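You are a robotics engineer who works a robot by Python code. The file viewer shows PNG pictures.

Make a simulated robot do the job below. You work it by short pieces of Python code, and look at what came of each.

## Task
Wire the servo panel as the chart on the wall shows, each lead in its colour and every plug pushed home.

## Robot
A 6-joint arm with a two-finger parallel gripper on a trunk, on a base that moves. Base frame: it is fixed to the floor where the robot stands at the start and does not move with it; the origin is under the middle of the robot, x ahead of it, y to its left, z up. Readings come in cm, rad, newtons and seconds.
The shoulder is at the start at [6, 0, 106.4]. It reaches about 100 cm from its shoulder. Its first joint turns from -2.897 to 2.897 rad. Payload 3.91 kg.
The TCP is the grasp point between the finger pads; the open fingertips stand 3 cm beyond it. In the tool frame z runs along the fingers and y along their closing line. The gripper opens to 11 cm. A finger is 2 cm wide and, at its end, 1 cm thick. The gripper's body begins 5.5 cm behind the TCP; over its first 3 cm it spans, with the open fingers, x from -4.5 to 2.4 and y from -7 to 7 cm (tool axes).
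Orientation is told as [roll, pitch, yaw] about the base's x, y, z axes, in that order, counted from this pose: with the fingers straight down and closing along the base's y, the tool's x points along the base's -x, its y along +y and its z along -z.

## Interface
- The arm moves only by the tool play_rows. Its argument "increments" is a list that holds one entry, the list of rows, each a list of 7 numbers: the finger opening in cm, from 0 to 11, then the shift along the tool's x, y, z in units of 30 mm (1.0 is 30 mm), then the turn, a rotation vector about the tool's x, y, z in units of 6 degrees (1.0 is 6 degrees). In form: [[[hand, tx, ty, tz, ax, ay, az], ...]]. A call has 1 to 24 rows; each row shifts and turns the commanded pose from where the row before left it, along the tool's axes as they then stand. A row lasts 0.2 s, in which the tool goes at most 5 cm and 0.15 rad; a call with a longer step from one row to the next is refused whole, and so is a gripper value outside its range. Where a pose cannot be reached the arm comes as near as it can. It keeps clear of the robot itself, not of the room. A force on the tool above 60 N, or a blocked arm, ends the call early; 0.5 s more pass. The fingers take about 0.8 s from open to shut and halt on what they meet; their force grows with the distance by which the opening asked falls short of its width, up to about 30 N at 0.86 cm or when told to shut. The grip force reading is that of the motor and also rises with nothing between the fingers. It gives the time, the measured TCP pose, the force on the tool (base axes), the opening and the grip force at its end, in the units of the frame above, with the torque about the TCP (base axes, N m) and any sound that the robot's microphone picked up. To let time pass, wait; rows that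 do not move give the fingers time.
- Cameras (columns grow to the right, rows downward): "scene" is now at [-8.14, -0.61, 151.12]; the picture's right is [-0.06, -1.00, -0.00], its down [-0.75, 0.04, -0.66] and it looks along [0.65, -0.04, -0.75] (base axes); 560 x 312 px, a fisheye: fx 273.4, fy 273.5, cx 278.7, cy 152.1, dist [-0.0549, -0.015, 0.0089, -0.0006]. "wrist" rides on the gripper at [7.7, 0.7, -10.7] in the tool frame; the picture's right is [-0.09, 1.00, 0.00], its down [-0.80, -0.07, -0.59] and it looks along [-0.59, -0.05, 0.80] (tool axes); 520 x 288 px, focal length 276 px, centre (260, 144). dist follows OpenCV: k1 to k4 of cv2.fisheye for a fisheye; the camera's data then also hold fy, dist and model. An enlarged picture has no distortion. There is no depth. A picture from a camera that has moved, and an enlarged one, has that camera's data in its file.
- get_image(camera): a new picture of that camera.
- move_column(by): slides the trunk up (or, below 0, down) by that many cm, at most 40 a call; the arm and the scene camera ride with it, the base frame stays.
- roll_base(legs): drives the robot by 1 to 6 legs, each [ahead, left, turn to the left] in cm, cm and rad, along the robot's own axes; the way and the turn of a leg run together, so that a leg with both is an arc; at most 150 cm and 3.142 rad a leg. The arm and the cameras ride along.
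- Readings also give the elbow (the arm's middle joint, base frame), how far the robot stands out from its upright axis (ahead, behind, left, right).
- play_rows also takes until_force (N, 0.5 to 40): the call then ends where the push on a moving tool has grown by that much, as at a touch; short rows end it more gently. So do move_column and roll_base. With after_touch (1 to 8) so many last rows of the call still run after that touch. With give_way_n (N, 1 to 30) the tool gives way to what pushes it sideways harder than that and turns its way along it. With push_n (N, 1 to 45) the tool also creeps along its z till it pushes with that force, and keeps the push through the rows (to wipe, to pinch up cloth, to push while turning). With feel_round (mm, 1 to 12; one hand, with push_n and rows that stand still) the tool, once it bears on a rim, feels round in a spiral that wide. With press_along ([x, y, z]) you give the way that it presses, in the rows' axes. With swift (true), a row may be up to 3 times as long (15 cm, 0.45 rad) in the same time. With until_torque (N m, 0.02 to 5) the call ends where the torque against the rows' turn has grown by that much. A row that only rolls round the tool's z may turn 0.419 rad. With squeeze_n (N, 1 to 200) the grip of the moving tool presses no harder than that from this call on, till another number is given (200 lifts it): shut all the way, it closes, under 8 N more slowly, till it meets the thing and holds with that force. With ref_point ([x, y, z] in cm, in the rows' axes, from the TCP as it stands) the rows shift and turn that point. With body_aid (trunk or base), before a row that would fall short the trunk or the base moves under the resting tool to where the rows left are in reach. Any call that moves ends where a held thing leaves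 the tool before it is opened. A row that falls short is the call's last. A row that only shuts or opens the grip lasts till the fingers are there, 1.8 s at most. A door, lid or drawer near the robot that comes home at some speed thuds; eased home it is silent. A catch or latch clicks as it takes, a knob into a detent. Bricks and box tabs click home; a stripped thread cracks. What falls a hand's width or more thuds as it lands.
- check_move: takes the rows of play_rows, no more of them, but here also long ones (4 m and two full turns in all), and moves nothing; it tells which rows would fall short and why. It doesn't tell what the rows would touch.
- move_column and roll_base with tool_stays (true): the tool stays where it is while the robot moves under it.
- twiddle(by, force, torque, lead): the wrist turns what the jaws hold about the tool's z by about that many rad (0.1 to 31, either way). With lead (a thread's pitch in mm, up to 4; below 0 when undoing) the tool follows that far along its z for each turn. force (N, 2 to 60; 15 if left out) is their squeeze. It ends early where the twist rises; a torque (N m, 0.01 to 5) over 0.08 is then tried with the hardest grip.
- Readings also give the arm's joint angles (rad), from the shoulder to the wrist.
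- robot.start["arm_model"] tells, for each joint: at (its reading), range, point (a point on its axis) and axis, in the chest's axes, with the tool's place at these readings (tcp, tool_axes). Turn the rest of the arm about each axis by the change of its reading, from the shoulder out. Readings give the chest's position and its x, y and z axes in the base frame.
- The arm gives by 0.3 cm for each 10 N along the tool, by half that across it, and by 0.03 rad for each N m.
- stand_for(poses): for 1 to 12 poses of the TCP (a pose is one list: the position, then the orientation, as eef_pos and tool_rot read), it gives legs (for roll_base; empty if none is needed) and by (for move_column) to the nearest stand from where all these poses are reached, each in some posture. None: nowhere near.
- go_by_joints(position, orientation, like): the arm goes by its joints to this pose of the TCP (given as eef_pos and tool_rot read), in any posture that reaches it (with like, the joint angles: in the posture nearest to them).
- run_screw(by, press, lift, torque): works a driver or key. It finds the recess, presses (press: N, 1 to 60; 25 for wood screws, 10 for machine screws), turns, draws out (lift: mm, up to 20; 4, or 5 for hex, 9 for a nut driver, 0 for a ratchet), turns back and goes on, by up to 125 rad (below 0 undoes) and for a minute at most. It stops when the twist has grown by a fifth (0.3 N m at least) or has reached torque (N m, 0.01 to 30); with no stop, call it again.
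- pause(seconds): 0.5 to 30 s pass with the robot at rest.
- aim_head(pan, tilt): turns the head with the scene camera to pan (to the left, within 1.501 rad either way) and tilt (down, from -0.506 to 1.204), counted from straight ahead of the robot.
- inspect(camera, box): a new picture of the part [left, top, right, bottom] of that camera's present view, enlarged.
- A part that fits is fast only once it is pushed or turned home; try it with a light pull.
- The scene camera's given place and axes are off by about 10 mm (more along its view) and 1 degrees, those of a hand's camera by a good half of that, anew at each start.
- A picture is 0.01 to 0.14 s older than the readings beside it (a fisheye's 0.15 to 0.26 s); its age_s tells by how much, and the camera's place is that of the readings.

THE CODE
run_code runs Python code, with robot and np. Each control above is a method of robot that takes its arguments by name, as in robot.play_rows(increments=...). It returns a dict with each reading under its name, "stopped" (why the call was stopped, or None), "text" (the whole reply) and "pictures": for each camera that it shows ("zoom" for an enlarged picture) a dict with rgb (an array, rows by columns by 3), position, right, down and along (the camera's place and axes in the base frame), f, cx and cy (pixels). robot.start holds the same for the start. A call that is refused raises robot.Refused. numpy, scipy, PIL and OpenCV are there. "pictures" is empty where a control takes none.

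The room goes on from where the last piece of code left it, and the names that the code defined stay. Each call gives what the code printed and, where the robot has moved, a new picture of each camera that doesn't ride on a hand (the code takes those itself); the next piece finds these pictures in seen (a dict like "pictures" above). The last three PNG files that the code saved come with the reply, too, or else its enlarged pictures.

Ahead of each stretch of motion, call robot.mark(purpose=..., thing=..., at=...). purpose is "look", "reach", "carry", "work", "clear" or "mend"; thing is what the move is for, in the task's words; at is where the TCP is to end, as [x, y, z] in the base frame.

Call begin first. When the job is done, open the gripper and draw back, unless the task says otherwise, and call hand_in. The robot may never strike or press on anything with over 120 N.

Request:
begin()

```text
The code runs in /workdir/runs/start0.
clock: 0.0
eef_pos: [40.52, -28.52, 113.97]
tool_rot: [-0.001, 0.001, 0.0]
ft_force: [-0.5, -0.5, 1.1]
ft_torque: [0.0, -0.01, 0.0]
gripper_width: 11.0
gripper_force: 0.0
joint angles: [0.545, 0.367, 0.0, 1.457, 0.0, 1.318, -0.545]
elbow: [15.11, -5.55, 148.39]
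trunk travel left (down, up): [-47.9, 6.1]
robot x, y, heading: [-0.03, -0.1, 0.003]
stands out: [49.1, 28.0, 28.0, 35.6]
chest position: [-0.01, -0.08, 106.44]
chest axes: [[1.0, 0.0, -0.0006], [0.0, 1.0, 0.0008], [0.0006, -0.0008, 1.0]]
head pan, tilt: [-0.056, 0.855]
at 0 s; pictures: scene
```

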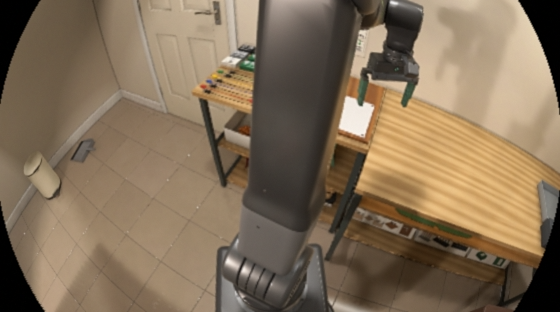

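```python
import json
from PIL import Image
print(robot.start.keys())
for k,v in robot.start.items():
    if k!='pictures': print(k, v)
w=robot.get_image(camera='wrist')
print(w['text'])
p=w['pictures']['wrist']
print({k:v for k,v in p.items() if k!='rgb'})
Image.fromarray(p['rgb']).resize((1040,576),Image.LANCZOS).save('w0.png')
s=robot.get_image(camera='scene')['pictures']['scene']
print({k:v for k,v in s.items() if k!='rgb'})
Image.fromarray(s['rgb']).resize((1680,936),Image.LANCZOS).save('s0.png')
```

```text
dict_keys(['stopped', 'text', 'clock', 'eef_pos', 'tool_rot', 'ft_force', 'ft_torque', 'gripper_width', 'gripper_force', 'joint angles', 'elbow', 'trunk travel left (down, up)', 'robot x, y, heading', 'stands out', 'chest position', 'chest axes', 'head pan, tilt', 'pictures', 'arm_model'])
stopped None
text clock: 0.0
eef_pos: [40.52, -28.52, 113.97]
tool_rot: [-0.001, 0.001, 0.0]
ft_force: [-0.5, -0.5, 1.1]
ft_torque: [0.0, -0.01, 0.0]
gripper_width: 11.0
gripper_force: 0.0
joint angles: [0.545, 0.367, 0.0, 1.457, 0.0, 1.318, -0.545]
elbow: [15.11, -5.55, 148.39]
trunk travel left (down, up): [-47.9, 6.1]
robot x, y, heading: [-0.03, -0.1, 0.003]
stands out: [49.1, 28.0, 28.0, 35.6]
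chest position: [-0.01, -0.08, 106.44]
chest axes: [[1.0, 0.0, -0.0006], [0.0, 1.0, 0.0008], [0.0006, -0.0008, 1.0]]
head pan, tilt: [-0.056, 0.855]
clock 0.0
eef_pos [40.52, -28.52, 113.97]
tool_rot [-0.001, 0.001, 0.0]
ft_force [-0.5, -0.5, 1.1]
ft_torque [0.0, -0.01, 0.0]
gripper_width 11.0
gripper_force 0.0
joint angles [0.545, 0.367, 0.0, 1.457, 0.0, 1.318, -0.545]
elbow [15.11, -5.55, 148.39]
trunk travel left (down, up) [-47.9, 6.1]
robot x, y, heading [-0.03, -0.1, 0.003]
stands out [49.1, 28.0, 28.0, 35.6]
chest position [-0.01, -0.08, 106.44]
chest axes [[1.0, 0.0, -0.0006], [0.0, 1.0, 0.0008], [0.0006, -0.0008, 1.0]]
head pan, tilt [-0.056, 0.855]
arm_model {'at': [0.54367, 0.36582, 0.0, 1.45787, -0.00017, 1.3179, -0.54384], 'range': [[-2.86234, 2.86234], [-1.46608, 2.05949], [0.0, 0.0], [0.03491, 2.6529], [-2.86234, 2.86234], [-2.00713, 2.00713], [-3.00197, 3.00197]], 'point': [[5.95, 0.07, -17.98], [5.94, 0.08, 0.02], [9.88, -2.3, 12.07], [15.09, -5.43, 41.97], [23.56, -10.56, 34.25], [40.48, -28.4, 28.15], [40.49, -28.4, 21.15]], 'axis': [[0.0006, -0.0008, -1.0], [0.5173, 0.8558, -0.0004], [0.0, 0.0, 0.0], [0.5173, 0.8558, -0.0004], [0.8287, -0.5011, -0.2494], [0.5173, 0.8558, -0.0004], [0.0006, -0.0008, -1.0]], 'slides': [False, False, False, False, False, False, False], 'tcp': [40.49, -28.42, 7.65], 'tool_axes': [[-1.0, -0.0001, -0.0006], [-0.0001, 1.0, -0.0008], [0.0006, -0.0008, -1.0]]}
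taken
{'position': array([ 32.79, -27.91, 124.69]), 'right': array([0.0878, 0.9961, 0.0014]), 'down': array([ 0.8017, -0.0715,  0.5934]), 'along': array([ 0.5912, -0.051 , -0.8049]), 'f': 275.9, 'cx': 260.0, 'cy': 144.0, 'age_s': 0.083}
{'position': array([ -8.14,  -0.61, 151.12]), 'right': array([-5.620e-02, -9.984e-01, -7.000e-04]), 'down': array([-0.7536,  0.0429, -0.6559]), 'along': array([ 0.6549, -0.0363, -0.7549]), 'f': 273.4, 'cx': 278.7, 'cy': 152.1, 'fy': 273.5, 'dist': array([-0.0549, -0.015 ,  0.0089, -0.0006]), 'model': 'fisheye', 'age_s': 0.204}
at 0 s; pictures: w0.png, s0.png
```

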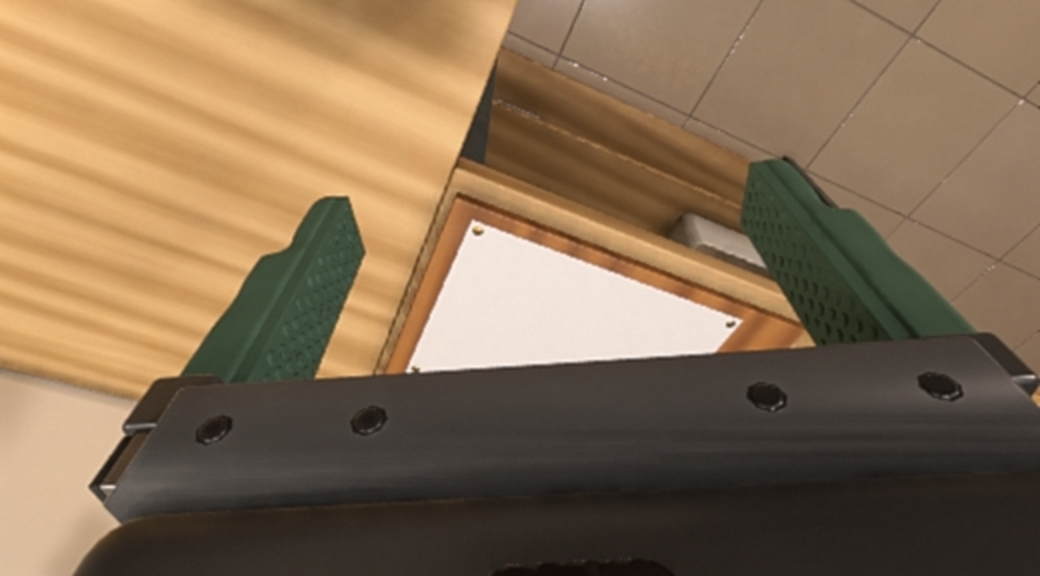

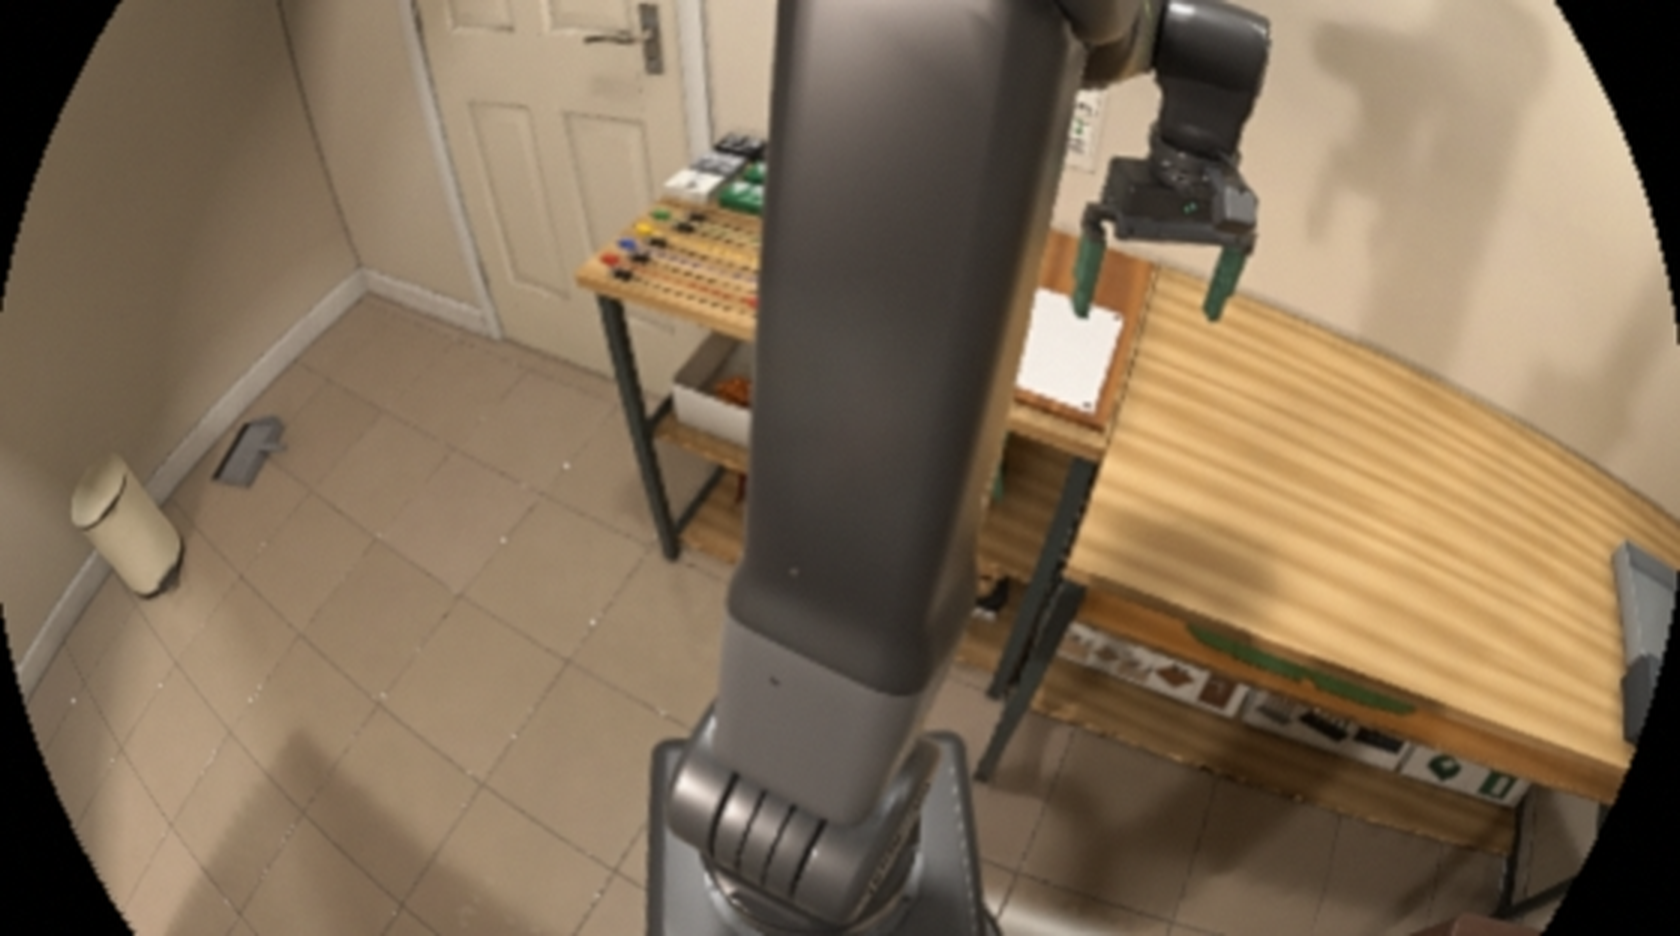

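```python
def zoom(cam, box, name, scale=None):
    r=robot.inspect(camera=cam, box=box)
    z=r['pictures']['zoom']
    im=Image.fromarray(z['rgb'])
    if scale: im=im.resize((int(im.width*scale),int(im.height*scale)),Image.LANCZOS)
    im.save(name)
    return z
z=zoom('scene',[185,35,265,115],'z1.png')
print({k:v for k,v in z.items() if k!='rgb'}, z['rgb'].shape)
z2=zoom('scene',[325,10,425,150],'z2.png')
```

```text
{'position': array([ -8.14,  -0.61, 151.12]), 'right': array([-5.620e-02, -9.984e-01, -7.000e-04]), 'down': array([-0.7536,  0.0429, -0.6559]), 'along': array([ 0.6549, -0.0363, -0.7549]), 'f': 1592.8, 'cx': 631.3, 'cy': 777.4, 'age_s': 0.204} (560, 560, 3)
at 0 s; pictures: z1.png, z2.png
```

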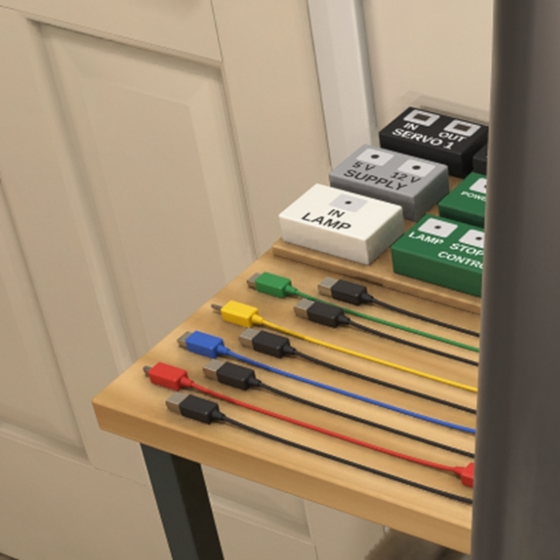

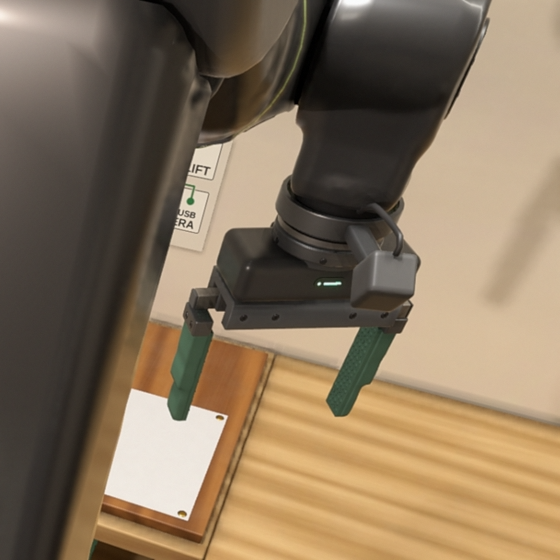

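```python
import cv2
from scipy.spatial.transform import Rotation as Rot
np.set_printoptions(precision=3,suppress=True,linewidth=160)
def ray(c,u,v):
    if c.get('model')=='fisheye':
        K=np.array([[c['f'],0,c['cx']],[0,c['fy'],c['cy']],[0,0,1.]])
        xd=(u-c['cx'])/c['f']; yd=(v-c['cy'])/c['fy']
        td=np.hypot(xd,yd); k=c['dist']; t=td
        for i in range(20):
            t=td/(1+k[0]*t**2+k[1]*t**4+k[2]*t**6+k[3]*t**8)
        d=np.array([np.sin(t)*xd/td,np.sin(t)*yd/td,np.cos(t)])
    else:
        d=np.array([(u-c['cx'])/c['f'],(v-c['cy'])/c['f'],1.])
    d=d[0]*np.array(c['right'])+d[1]*np.array(c['down'])+d[2]*np.array(c['along'])
    return np.array(c['position'],float), d/np.linalg.norm(d)
def onz(c,u,v,z):
    o,d=ray(c,u,v); return o+d*(z-o[2])/d[2]
def tri(rays):
    A=np.zeros((3,3)); b=np.zeros(3)
    for o,d in rays:
        M=np.eye(3)-np.outer(d,d); A+=M; b+=M@o
    p=np.linalg.solve(A,b)
    return p,[float(np.linalg.norm(np.cross(p-o,d))) for o,d in rays]
def proj(c,P):
    q=np.array(P,float)-c['position']
    x,y,zz=q@c['right'],q@c['down'],q@c['along']
    if c.get('model')=='fisheye':
        r=np.hypot(x,y); t=np.arctan2(r,zz); k=c['dist']
        td=t*(1+k[0]*t**2+k[1]*t**4+k[2]*t**6+k[3]*t**8)
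        return np.array([c['cx']+c['f']*td*x/r,c['cy']+c['fy']*td*y/r])
    return np.array([c['cx']+c['f']*x/zz,c['cy']+c['f']*y/zz])
print(tri([ray(p,239,115),ray(z2,182,513)]))
print(tri([ray(p,208,186),ray(z2,220,417)]))
print(tri([ray(p,228,84),ray(s,1107/3,432/3)]))
zb=tri([ray(p,239,115),ray(z2,182,513)])[0][2]
for uv in [(239,115),(365.5,162),(208,186)]: print(onz(p,*uv,zb))
for uv in [(95,402),(470,522),(275,240),(200,408),(165,376),(270,284),(348,292)]: print(uv,onz(z,*uv,zb-2))
for uv in [(1107/3,432/3),(1155/3,262/3),(1065/3,570/3),(1620/3,770/3)]: print(uv,onz(s,*uv,zb-2))
for uv in [(672/3,556/3),(985/3,778/3),(997/3,695/3),(495/3,337/3),(365/3,295/3)]: print('floor',uv,onz(s,*uv,0))
```

```text
(array([ 55.329, -33.476,  85.291]), [0.22363141133220632, 0.22363141133221642])
(array([ 67.833, -40.656,  88.452]), [0.23976541030224408, 0.23976541030224663])
(array([ 49.17 , -33.935,  87.153]), [0.05617767617198837, 0.05617767617199801])
[ 55.513 -33.329  85.291]
[ 67.631 -11.174  85.291]
[ 71.189 -41.668  85.291]
(95, 402) [88.1   32.142 83.291]
(470, 522) [73.446  5.438 83.291]
(275, 240) [109.06   21.332  83.291]
(200, 408) [86.962 24.615 83.291]
(165, 376) [90.975 27.605 83.291]
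(270, 284) [102.672  21.142  83.291]
(348, 292) [101.208  15.061  83.291]
(369.0, 144.0) [ 52.673 -35.904  83.291]
(385.0, 87.33333333333333) [ 87.472 -55.125  83.291]
(355.0, 190.0) [ 34.173 -26.145  83.291]
(540.0, 256.6666666666667) [  -9.225 -102.945   83.291]
floor (224.0, 185.33333333333334) [95.379 30.684  0.   ]
floor (328.3333333333333, 259.3333333333333) [ 39.341 -31.918   0.   ]
floor (332.3333333333333, 231.66666666666666) [ 57.144 -36.835   0.   ]
floor (165.0, 112.33333333333333) [177.298  93.879   0.   ]
floor (121.66666666666667, 98.33333333333333) [209.539 157.446   0.   ]
at 0 s; pictures: none, as the robot has not moved
```

```python
robot.mark(purpose='reach', thing='servo panel', at=[88.3,32.8,114])
r=robot.roll_base(legs=[[47.7,20.8,0.6]])
print(r['text'])
r=robot.aim_head(pan=-1.0, tilt=0.65)
print(r['text'])
```

```text
clock: 3.3
eef_pos: [88.69, 32.74, 113.89]
tool_rot: [0.002, 0.003, 0.597]
ft_force: [0.2, -0.2, -0.2]
ft_torque: [-0.02, -0.01, 0.0]
gripper_width: 11.0
gripper_force: 0.0
joint angles: [0.543, 0.367, 0.0, 1.457, 0.0, 1.319, -0.545]
elbow: [54.8, 37.1, 148.4]
trunk travel left (down, up): [-47.9, 6.1]
robot x, y, heading: [39.04, 33.49, 0.595]
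stands out: [49.1, 28.0, 28.0, 35.6]
chest position: [39.24, 33.48, 106.36]
chest axes: [[0.8268, 0.5625, -0.0007], [-0.5625, 0.8268, 0.0007], [0.001, -0.0002, 1.0]]
head pan, tilt: [-0.056, 0.855]
clock: 5.0
eef_pos: [88.68, 32.73, 113.9]
tool_rot: [0.002, 0.003, 0.597]
ft_force: [-0.3, 0.3, -0.6]
ft_torque: [0.01, 0.0, 0.0]
gripper_width: 11.0
gripper_force: 0.0
joint angles: [0.543, 0.367, 0.0, 1.457, 0.0, 1.319, -0.545]
elbow: [54.8, 37.1, 148.4]
trunk travel left (down, up): [-47.9, 6.1]
robot x, y, heading: [39.05, 33.5, 0.595]
stands out: [49.1, 28.0, 28.0, 35.6]
chest position: [39.23, 33.47, 106.36]
chest axes: [[0.8268, 0.5625, -0.0006], [-0.5625, 0.8268, 0.0008], [0.0009, -0.0003, 1.0]]
head pan, tilt: [-1.002, 0.649]
at 5 s; pictures: scene
```

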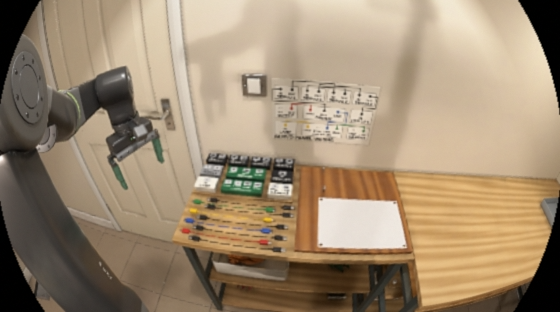

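```python
S1=robot.get_image(camera='scene')['pictures']['scene']
print({k:v for k,v in S1.items() if k!='rgb'})
Zc=zoom('scene',[268,55,384,171],'chart.png',2)
Zp=zoom('scene',[192,125,300,233],'panel.png',2)
Zl=zoom('scene',[172,160,304,292],'leads.png',2)
```

```text
{'position': array([ 34.2 ,  20.08, 153.04]), 'right': array([-0.393, -0.92 ,  0.   ]), 'down': array([-0.557,  0.238, -0.796]), 'along': array([ 0.732, -0.312, -0.606]), 'f': 273.4, 'cx': 278.7, 'cy': 152.1, 'fy': 273.5, 'dist': array([-0.055, -0.015,  0.009, -0.001]), 'model': 'fisheye', 'age_s': 0.229}
at 5 s; pictures: chart.png, panel.png, leads.png
```

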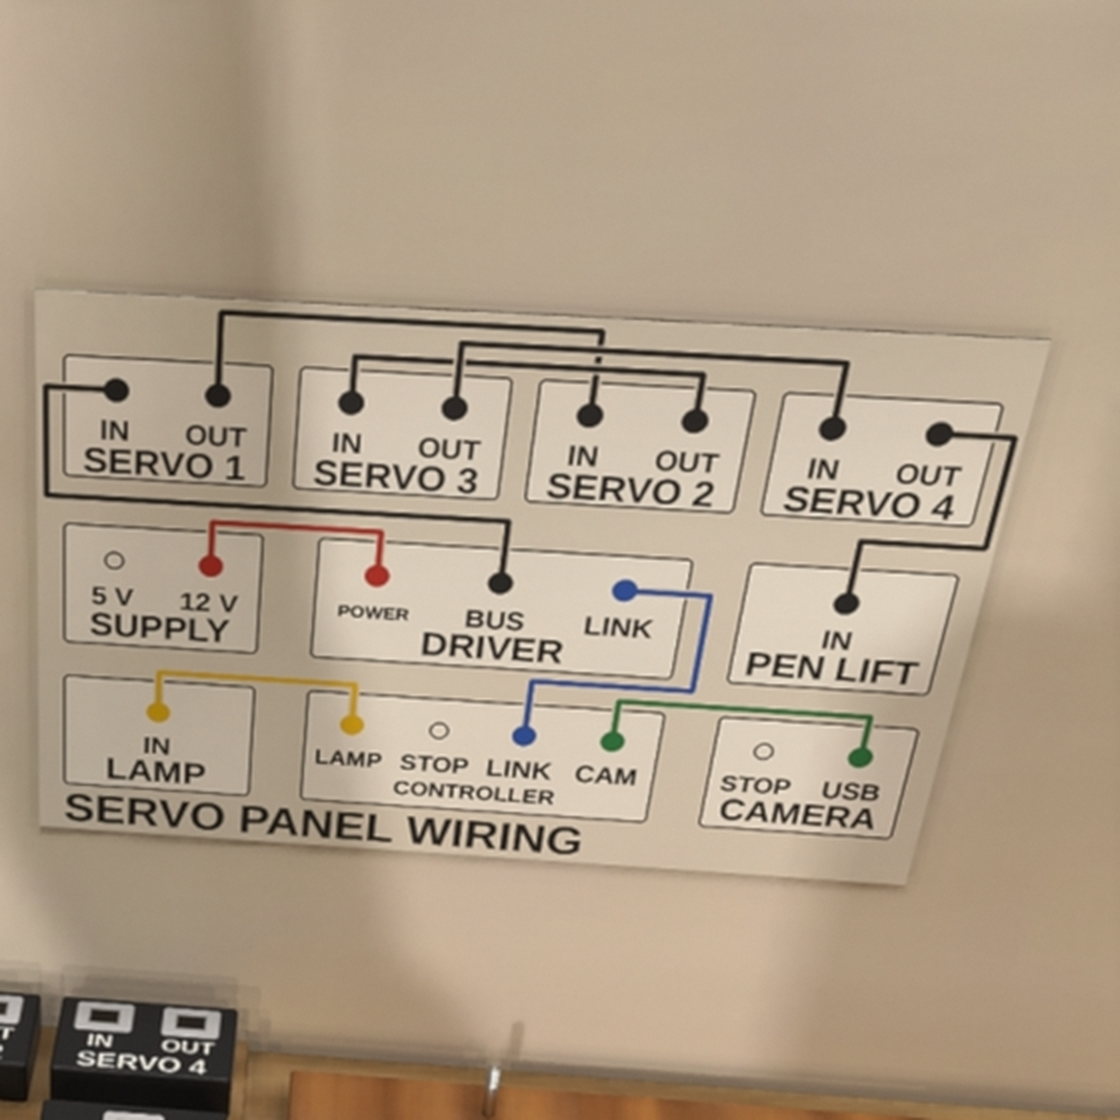

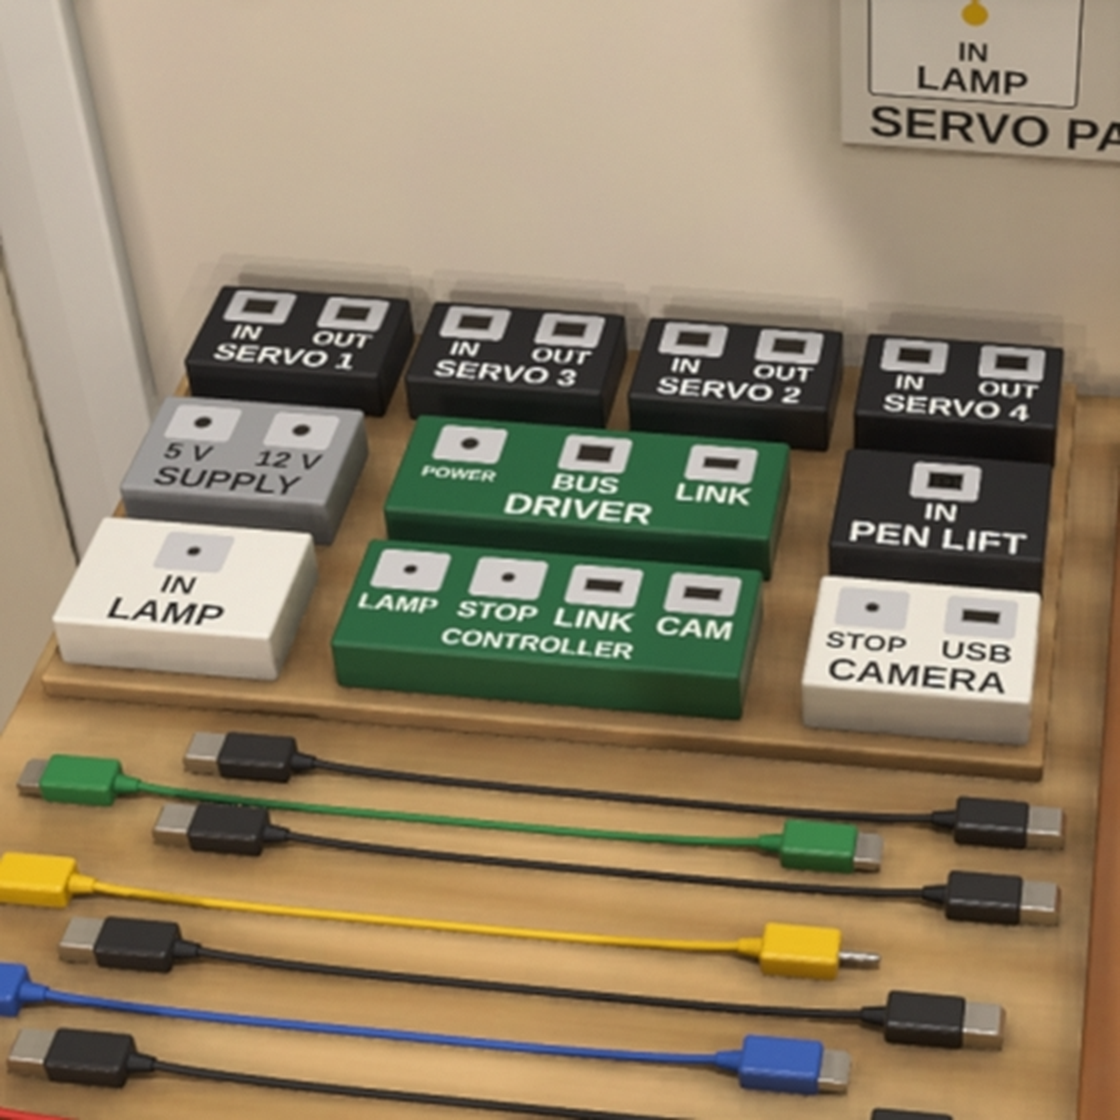

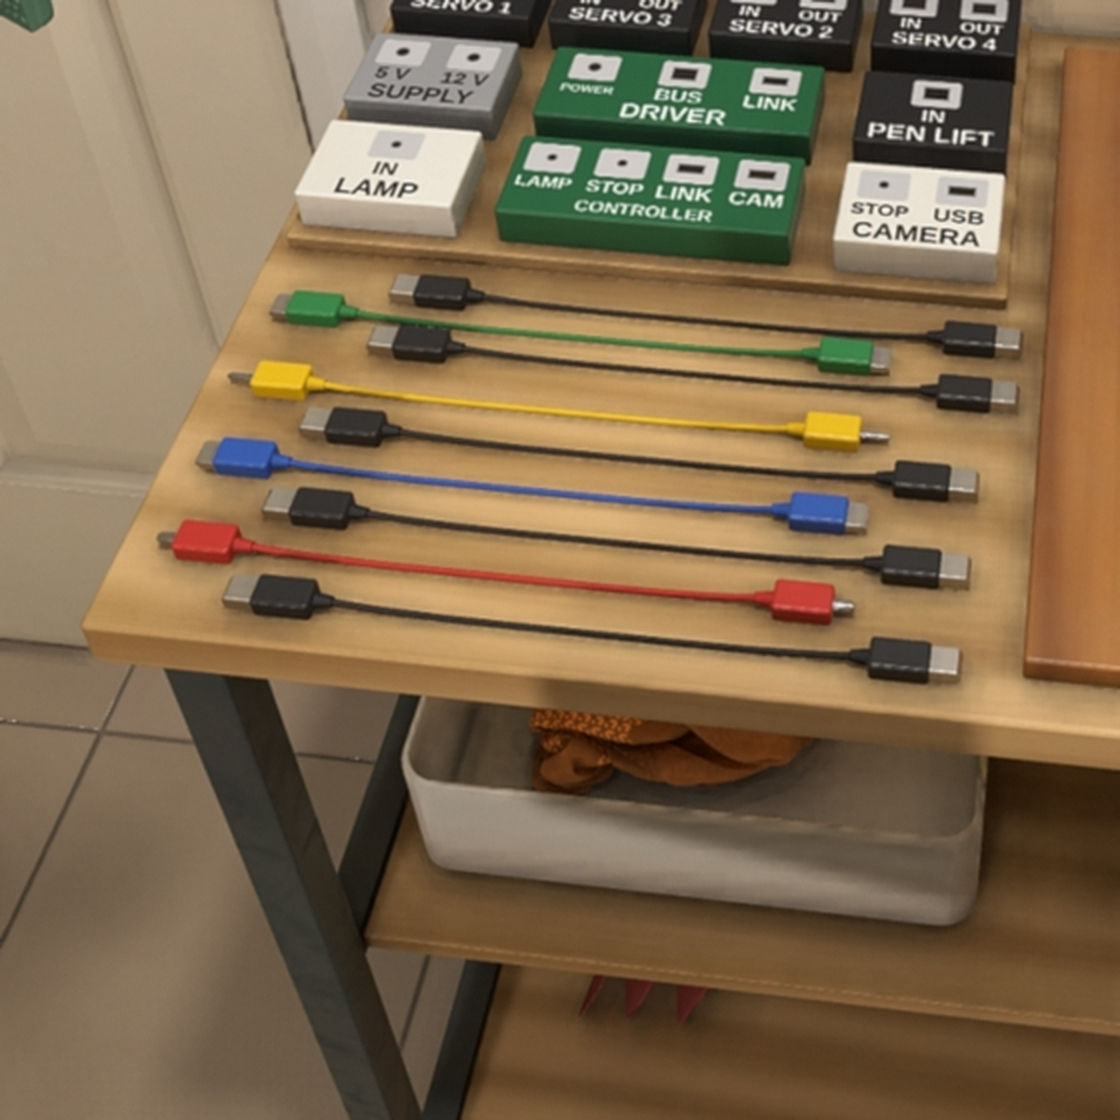

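```python
W1=robot.get_image(camera='wrist')['pictures']['wrist']
Image.fromarray(W1['rgb']).resize((1040,576),Image.LANCZOS).save('w1.png')
ZA=zoom('scene',[235,185,305,255],'za.png',2)
ZB=zoom('scene',[172,185,242,255],'zb.png',2)
print(ZA['f'],ZB['f'],Zp['f'],Zl['f'])
```

```text
1985.9 1822.7 1321.5 950.4
at 5 s; pictures: w1.png, za.png, zb.png
```

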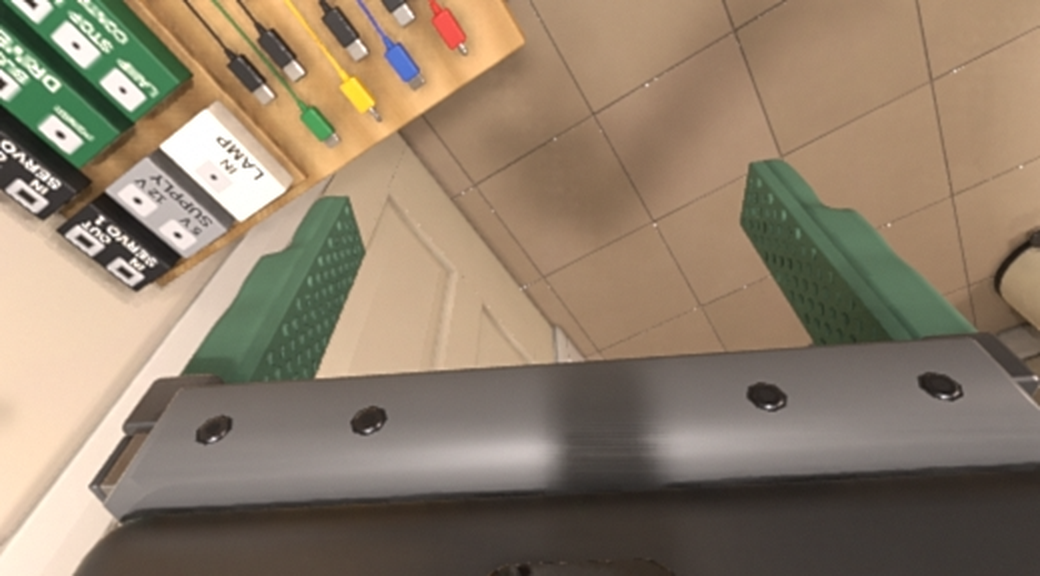

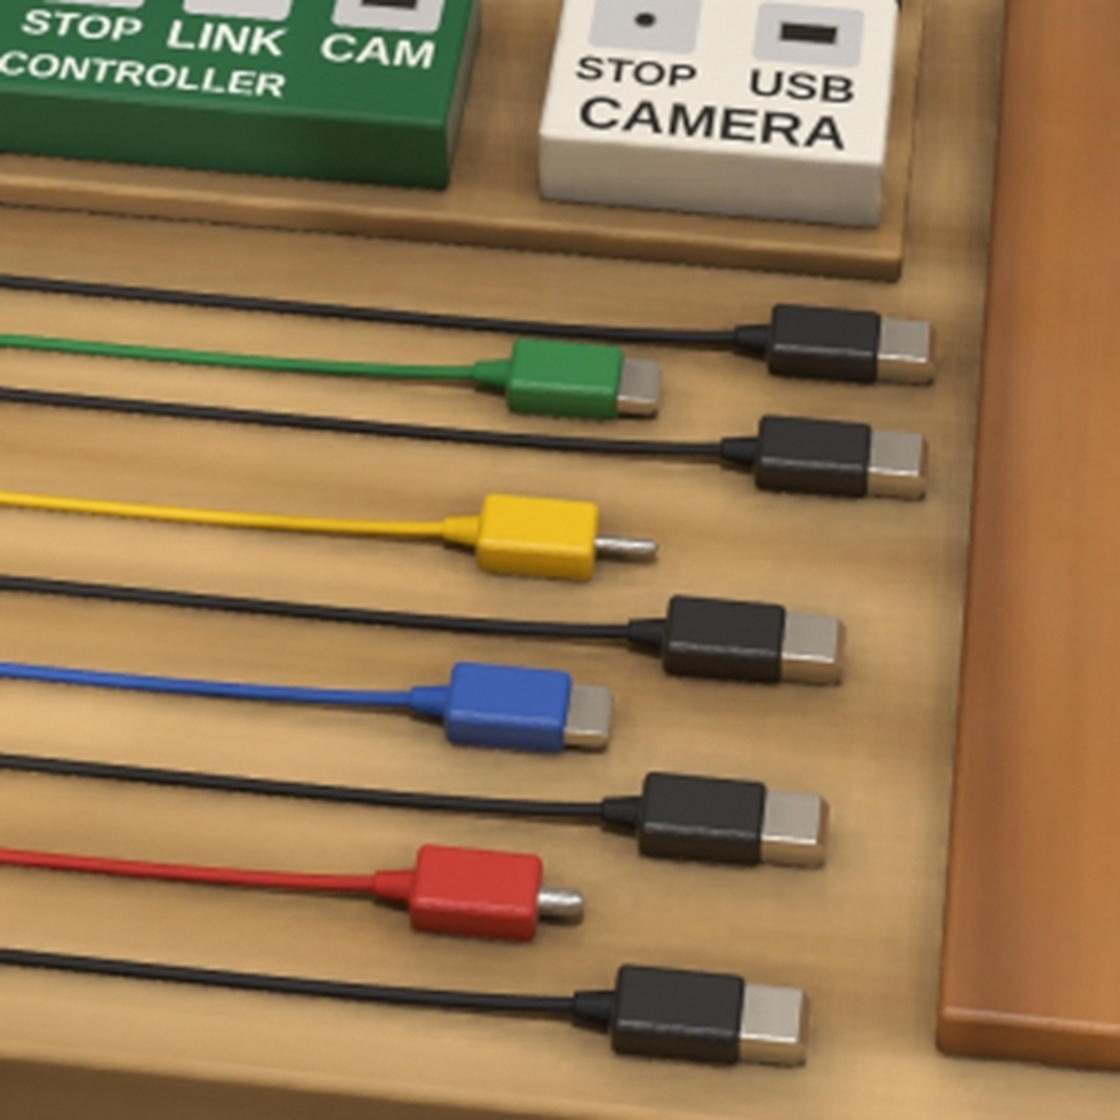

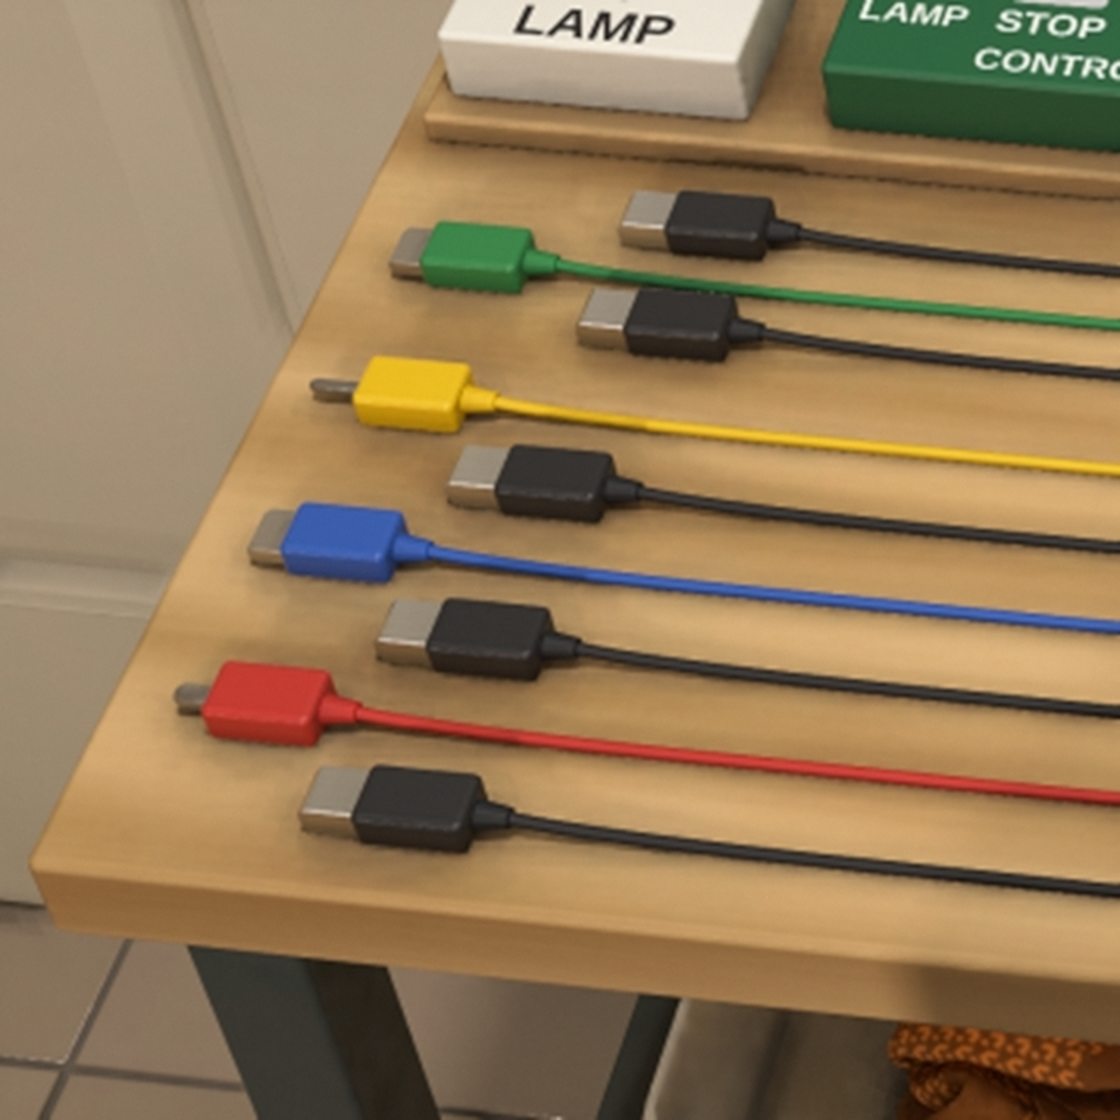

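```python
WZ1=zoom('wrist',[0,0,150,150],'wz1.png',2)
WZ2=zoom('wrist',[100,0,270,90],'wz2.png',2)
print(WZ1['rgb'].shape,WZ2['rgb'].shape)
print({k:v for k,v in WZ1.items() if k!='rgb'})
print({k:v for k,v in WZ2.items() if k!='rgb'})
```

```text
(288, 520, 3) (288, 520, 3)
{'position': array([ 81.94,  28.93, 124.67]), 'right': array([-0.486,  0.874,  0.002]), 'down': array([0.704, 0.39 , 0.594]), 'along': array([ 0.519,  0.289, -0.804]), 'f': 529.6, 'cx': 499.2, 'cy': 276.5, 'age_s': 0.075}
{'position': array([ 81.94,  28.93, 124.67]), 'right': array([-0.486,  0.874,  0.002]), 'down': array([0.704, 0.39 , 0.594]), 'along': array([ 0.519,  0.289, -0.804]), 'f': 843.8, 'cx': 489.4, 'cy': 440.5, 'age_s': 0.075}
at 5 s; pictures: wz1.png, wz2.png
```

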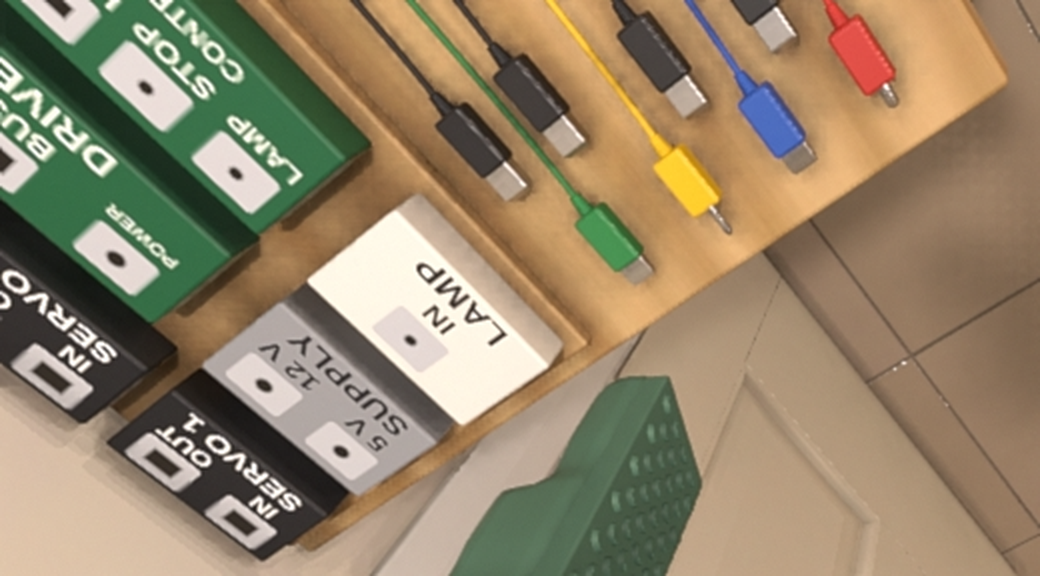

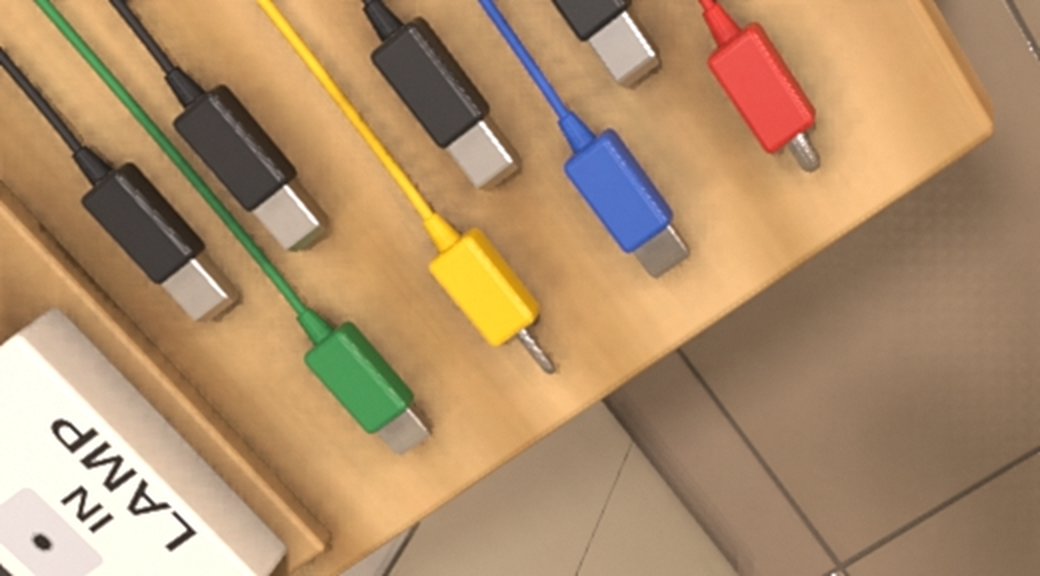

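```python
def R2(c,u,v,s=2): return ray(c,u/s,v/s)
pairs={'lampIN':((194,551),(410,340)),'12V':((301,430),(264,386)),'5V':((203,422),(341,451)),'POWER':((470,443),(116,258)),'cLAMP':((410,569),(236,174)),'cSTOP':((508,577),(146,88)),
's1in':((259,306),(241,521)),'s1out':((352,313),(163,461)),'s3in':((474,322),(52,376))}
P={}
for k,(a,b) in pairs.items():
    P[k],e=tri([R2(Zp,*a),R2(WZ1,*b)]); print(k,P[k],np.round(e,2))
print('corner',tri([R2(ZB,30,868),R2(WZ2,994,128)]))
print('boardcorner top',tri([R2(ZB,426,120),R2(WZ1,585,340)]))
print('lamp corner top',tri([R2(ZB,440,38),R2(WZ1,548,367)]),tri([R2(ZB,742,66),R2(WZ1,398,208)]))
print('lamp corner bot',tri([R2(ZB,748,118),R2(WZ1,418,193)]))
print('yellow tip',tri([R2(ZB,311,388),R2(WZ2,551,370)]))
print('red tip',tri([R2(ZB,176,698),R2(WZ2,812,166)]))
```

```text
lampIN [109.876  16.697  85.479] [0.67 0.67]
12V [115.871  11.408  84.62 ] [0.78 0.78]
5V [117.145  14.953  85.211] [0.8 0.8]
POWER [113.064   5.351  84.113] [0.77 0.77]
cLAMP [106.787   9.403  84.509] [0.66 0.66]
cSTOP [105.249   6.094  84.208] [0.65 0.65]
s1in [124.224  11.249  84.539] [0.93 0.93]
s1out [122.676   7.695  84.22 ] [0.9 0.9]
s3in [120.622   3.028  83.829] [0.85 0.85]
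corner (array([89.855, 33.795, 82.411]), [0.00783384379940246, 0.00783384379939822])
boardcorner top (array([106.971,  22.796,  84.267]), [0.48599491699822533, 0.485994916998234])
lamp corner top (array([107.868,  22.009,  85.996]), [0.5624431047248124, 0.5624431047248221]) (array([104.994,  14.988,  84.69 ]), [0.6551806275088359, 0.6551806275088222])
lamp corner bot (array([104.903,  15.061,  82.982]), [0.5770928869558682, 0.5770928869558707])
yellow tip (array([99.919, 26.58 , 83.576]), [0.2666387188860978, 0.266638718886109])
red tip (array([92.51 , 30.366, 83.129]), [0.052650265552835245, 0.052650265552843765])
at 5 s; pictures: none, as the robot has not moved
```

```python
FZ1=zoom('wrist',[70,85,250,200],'fz1.png',2)
FZ2=zoom('wrist',[330,65,510,180],'fz2.png',2)
FZ3=zoom('scene',[90,105,180,195],'fz3.png',2)
def Rtool(rpy):
    return Rot.from_euler('xyz',rpy).as_matrix()@np.diag([-1.,1,-1])
st=r
T=np.array(st['eef_pos']); Rt=Rtool(st['tool_rot'])
print(Rt)
print('cam in tool',Rt.T@(W1['position']-T),Rt.T@W1['right'],Rt.T@W1['down'],Rt.T@W1['along'])
for y in (-5.5,5.5):
  for x in (-1,1):
    Q=T+Rt@np.array([x,y,3])
    print(x,y,2*proj(FZ1 if y<0 else FZ2,Q),2*proj(FZ3,Q))
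print(repr(W1['position']),W1['right'].tolist(), st['eef_pos'], st['tool_rot'])
```

```text
[[-0.827 -0.562 -0.004]
 [-0.562  0.827 -0.   ]
 [ 0.003  0.002 -1.   ]]
cam in tool [  7.743   0.668 -10.746] [-0.09   0.996  0.   ] [-0.799 -0.072 -0.596] [-0.594 -0.054  0.803]
-1 -5.5 [573.827 231.59 ] [915.914 687.777]
1 -5.5 [523.173  82.917] [960.407 711.804]
-1 5.5 [222.253 260.951] [551.05 917.82]
1 5.5 [244.455 100.654] [595.781 948.403]
array([ 81.94,  28.93, 124.67]) [-0.4858, 0.874, 0.0015] [88.68, 32.73, 113.9] [0.002, 0.003, 0.597]
at 5 s; pictures: fz1.png, fz2.png, fz3.png
```

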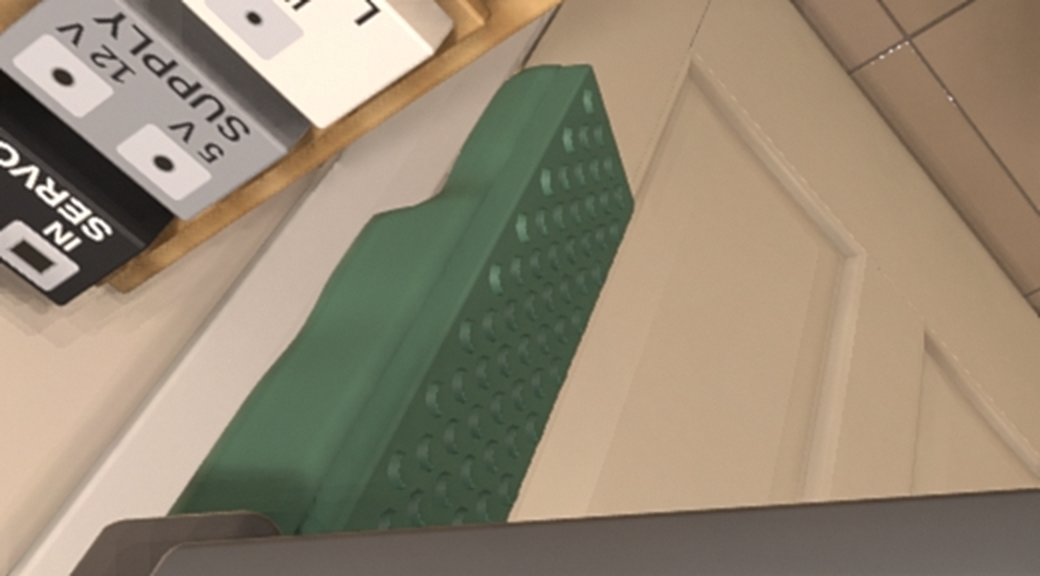

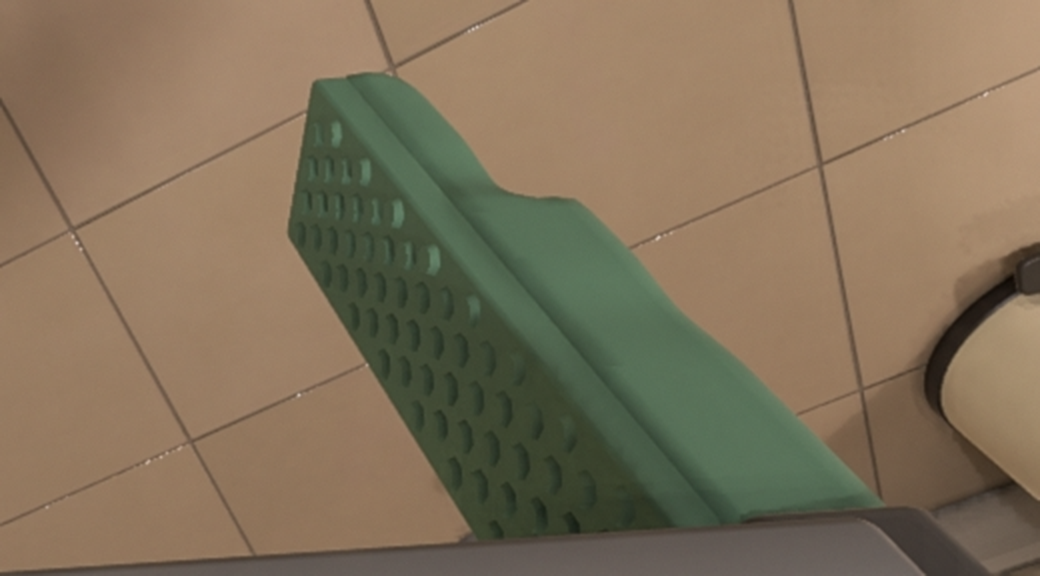

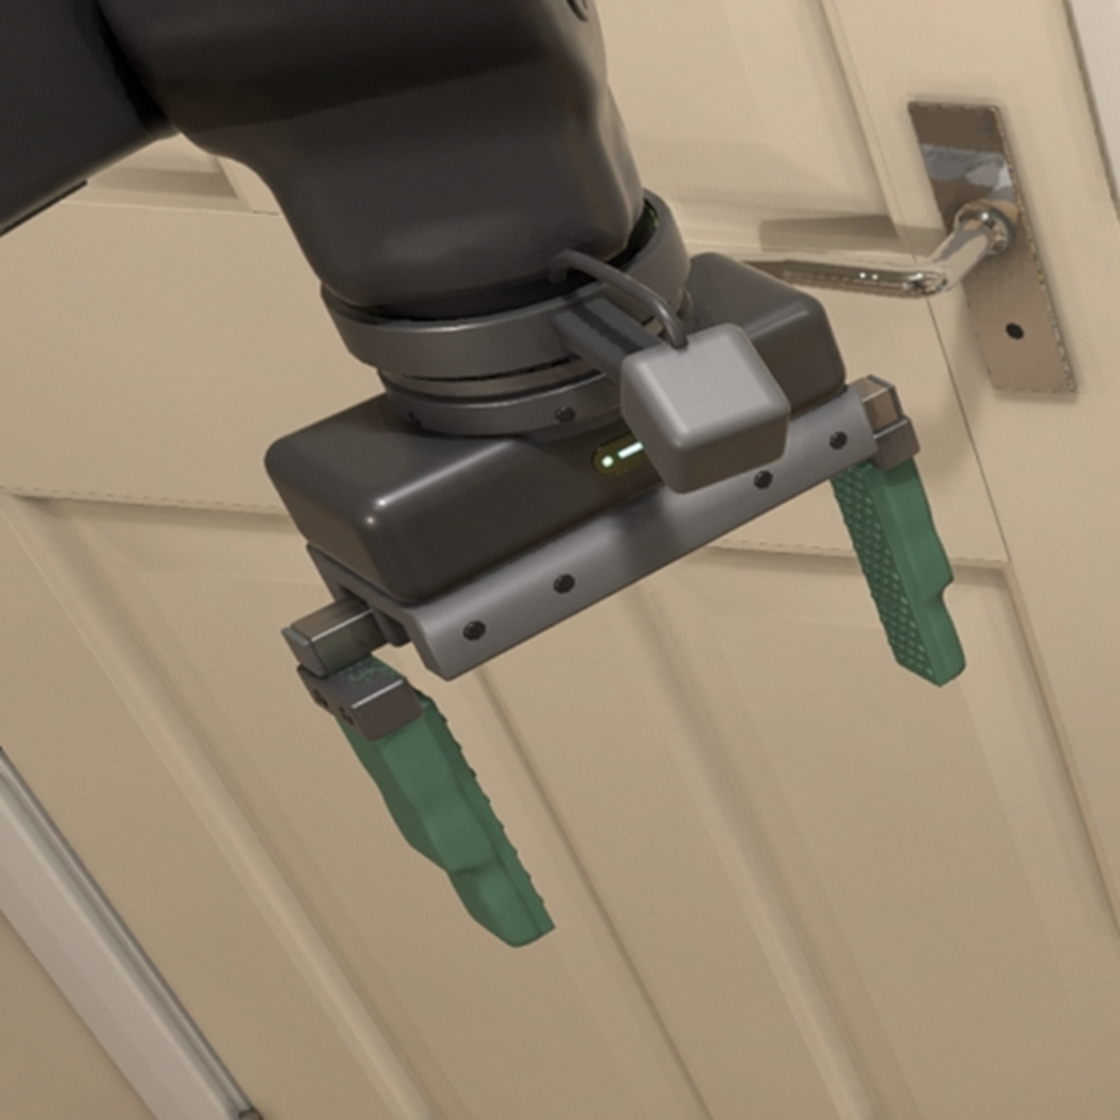

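```python
from scipy import ndimage as ndi
def blob(c,u,v,rad,thr=0.5):
    g=c['rgb'].astype(float).mean(2)
    S=4
    u0,v0=int(u-rad),int(v-rad)
    u0=max(u0,0);v0=max(v0,0)
    w_=g[v0:int(v+rad)+1,u0:int(u+rad)+1]
    w_=cv2.resize(w_,None,fx=S,fy=S,interpolation=cv2.INTER_CUBIC)
    cu,cv_=int((u-u0)*S),int((v-v0)*S)
    loc=w_[max(cv_-2*S,0):cv_+2*S+1,max(cu-2*S,0):cu+2*S+1]
    lo=loc.min(); hi=np.percentile(w_,90)
    lab,n=ndi.label(w_<lo+thr*(hi-lo))
    iy,ix=np.unravel_index(loc.argmin(),loc.shape)
    m=lab==lab[max(cv_-2*S,0)+iy,max(cu-2*S,0)+ix]
    m=ndi.binary_fill_holes(m)
    ys,xs=np.nonzero(m)
    return np.array([u0+(xs.mean()+.5)/S,v0+(ys.mean()+.5)/S]),m.sum()/S/S,np.c_[u0+(xs+.5)/S,v0+(ys+.5)/S]
sockpx={'s1in':(259,306),'s1out':(352,313),'s3in':(474,322),'s3out':(569,330),'s2in':(693,339),'s2out':(788,347),'s4in':(914,356),'s4out':(1012,362),
'5V':(203,422),'12V':(301,430),'POWER':(470,443),'BUS':(595,454),'dLINK':(720,463),'pen':(945,482),
'lampIN':(194,551),'cLAMP':(410,569),'cSTOP':(508,577),'cLINK':(604,585),'cCAM':(702,593),'camSTOP':(872,607),'camUSB':(980,616)}
ZS=[zoom('scene',b,'tmp.png') for b in ([192,140,262,210],[232,140,302,210])]
OBS=[]
for k,uv in sockpx.items():
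    o,d=R2(Zp,*uv); Q=o+100*d
    for c in ZS:
        q=proj(c,Q)
        if 25<q[0]<535:
            b,a,_=blob(c,*q,22); print(k,q,b,a)
            OBS.append(('s',c,b,k,0.6))
wp={k:v[1] for k,v in pairs.items()}
for k,uv in wp.items():
    b,a,_=blob(WZ1,uv[0]/2,uv[1]/2,16); print(k,np.array(uv)/2,b,a); OBS.append(('w',WZ1,b,k,0.4))
Image.fromarray(np.hstack([ZS[0]['rgb'],ZS[1]['rgb']])).resize((2000,1000),Image.LANCZOS).save('zs.png')
```

```text
s1in [186.878 123.003] [187.628 123.061] 251.4375
s1out [258.463 128.389] [259.447 128.454] 255.5625
s3in [352.371 135.313] [353.475 135.471] 257.8125
s3in [ 31.337 137.319] [ 31.902 137.348] 271.6875
s3out [425.495 141.468] [426.242 140.921] 259.3125
s3out [106.428 143.64 ] [106.529 142.902] 273.1875
s2in [520.94  148.392] [521.558 148.111] 261.875
s2in [204.44 150.75] [204.24  150.301] 277.0625
s2out [279.529 157.071] [280.026 155.949] 274.0625
s4in [379.121 164.181] [379.127 163.356] 280.4375
s4out [456.581 168.921] [455.91  169.097] 284.5625
5V [143.77  212.281] [143.798 212.524] 83.75
12V [219.205 218.436] [219.552 218.551] 81.875
POWER [349.289 228.438] [349.432 228.789] 85.5625
POWER [ 28.173 232.948] [ 27.822 233.012] 88.6875
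BUS [445.505 236.901] [445.836 236.436] 311.0
BUS [126.976 241.639] [126.637 240.879] 327.0625
dLINK [225.779 248.749] [226.217 248.662] 210.8125
pen [403.622 263.76 ] [403.482 262.615] 333.75
lampIN [136.84  311.564] [136.729 311.78 ] 52.6875
cLAMP [303.103 325.412] [303.758 325.678] 47.3125
cSTOP [378.537 331.567] [378.935 331.854] 46.875
cSTOP [ 58.207 338.85 ] [ 58.069 338.729] 51.0
cLINK [452.431 337.721] [452.466 338.023] 233.3125
cLINK [134.088 345.17 ] [133.467 345.073] 248.125
cCAM [527.863 343.876] [528.658 344.32 ] 237.5625
cCAM [211.549 351.49 ] [211.573 351.518] 248.9375
camSTOP [345.919 362.55 ] [345.621 362.565] 58.375
camUSB [431.283 369.66 ] [431.404 369.723] 270.3125
lampIN [205. 170.] [205.241 170.248] 18.375
12V [132. 193.] [132.011 192.832] 34.0625
5V [170.5 225.5] [170.63  225.911] 29.1875
POWER [ 58. 129.] [ 58.061 129.566] 45.0625
cLAMP [118.  87.] [117.929  86.876] 23.625
cSTOP [73. 44.] [72.972 43.933] 27.5
s1in [120.5 260.5] [120.18  261.594] 100.8125
s1out [ 81.5 230.5] [ 81.365 231.691] 115.75
s3in [ 26. 188.] [ 25.818 188.849] 137.9375
at 5 s; pictures: tmp.png, zs.png
```

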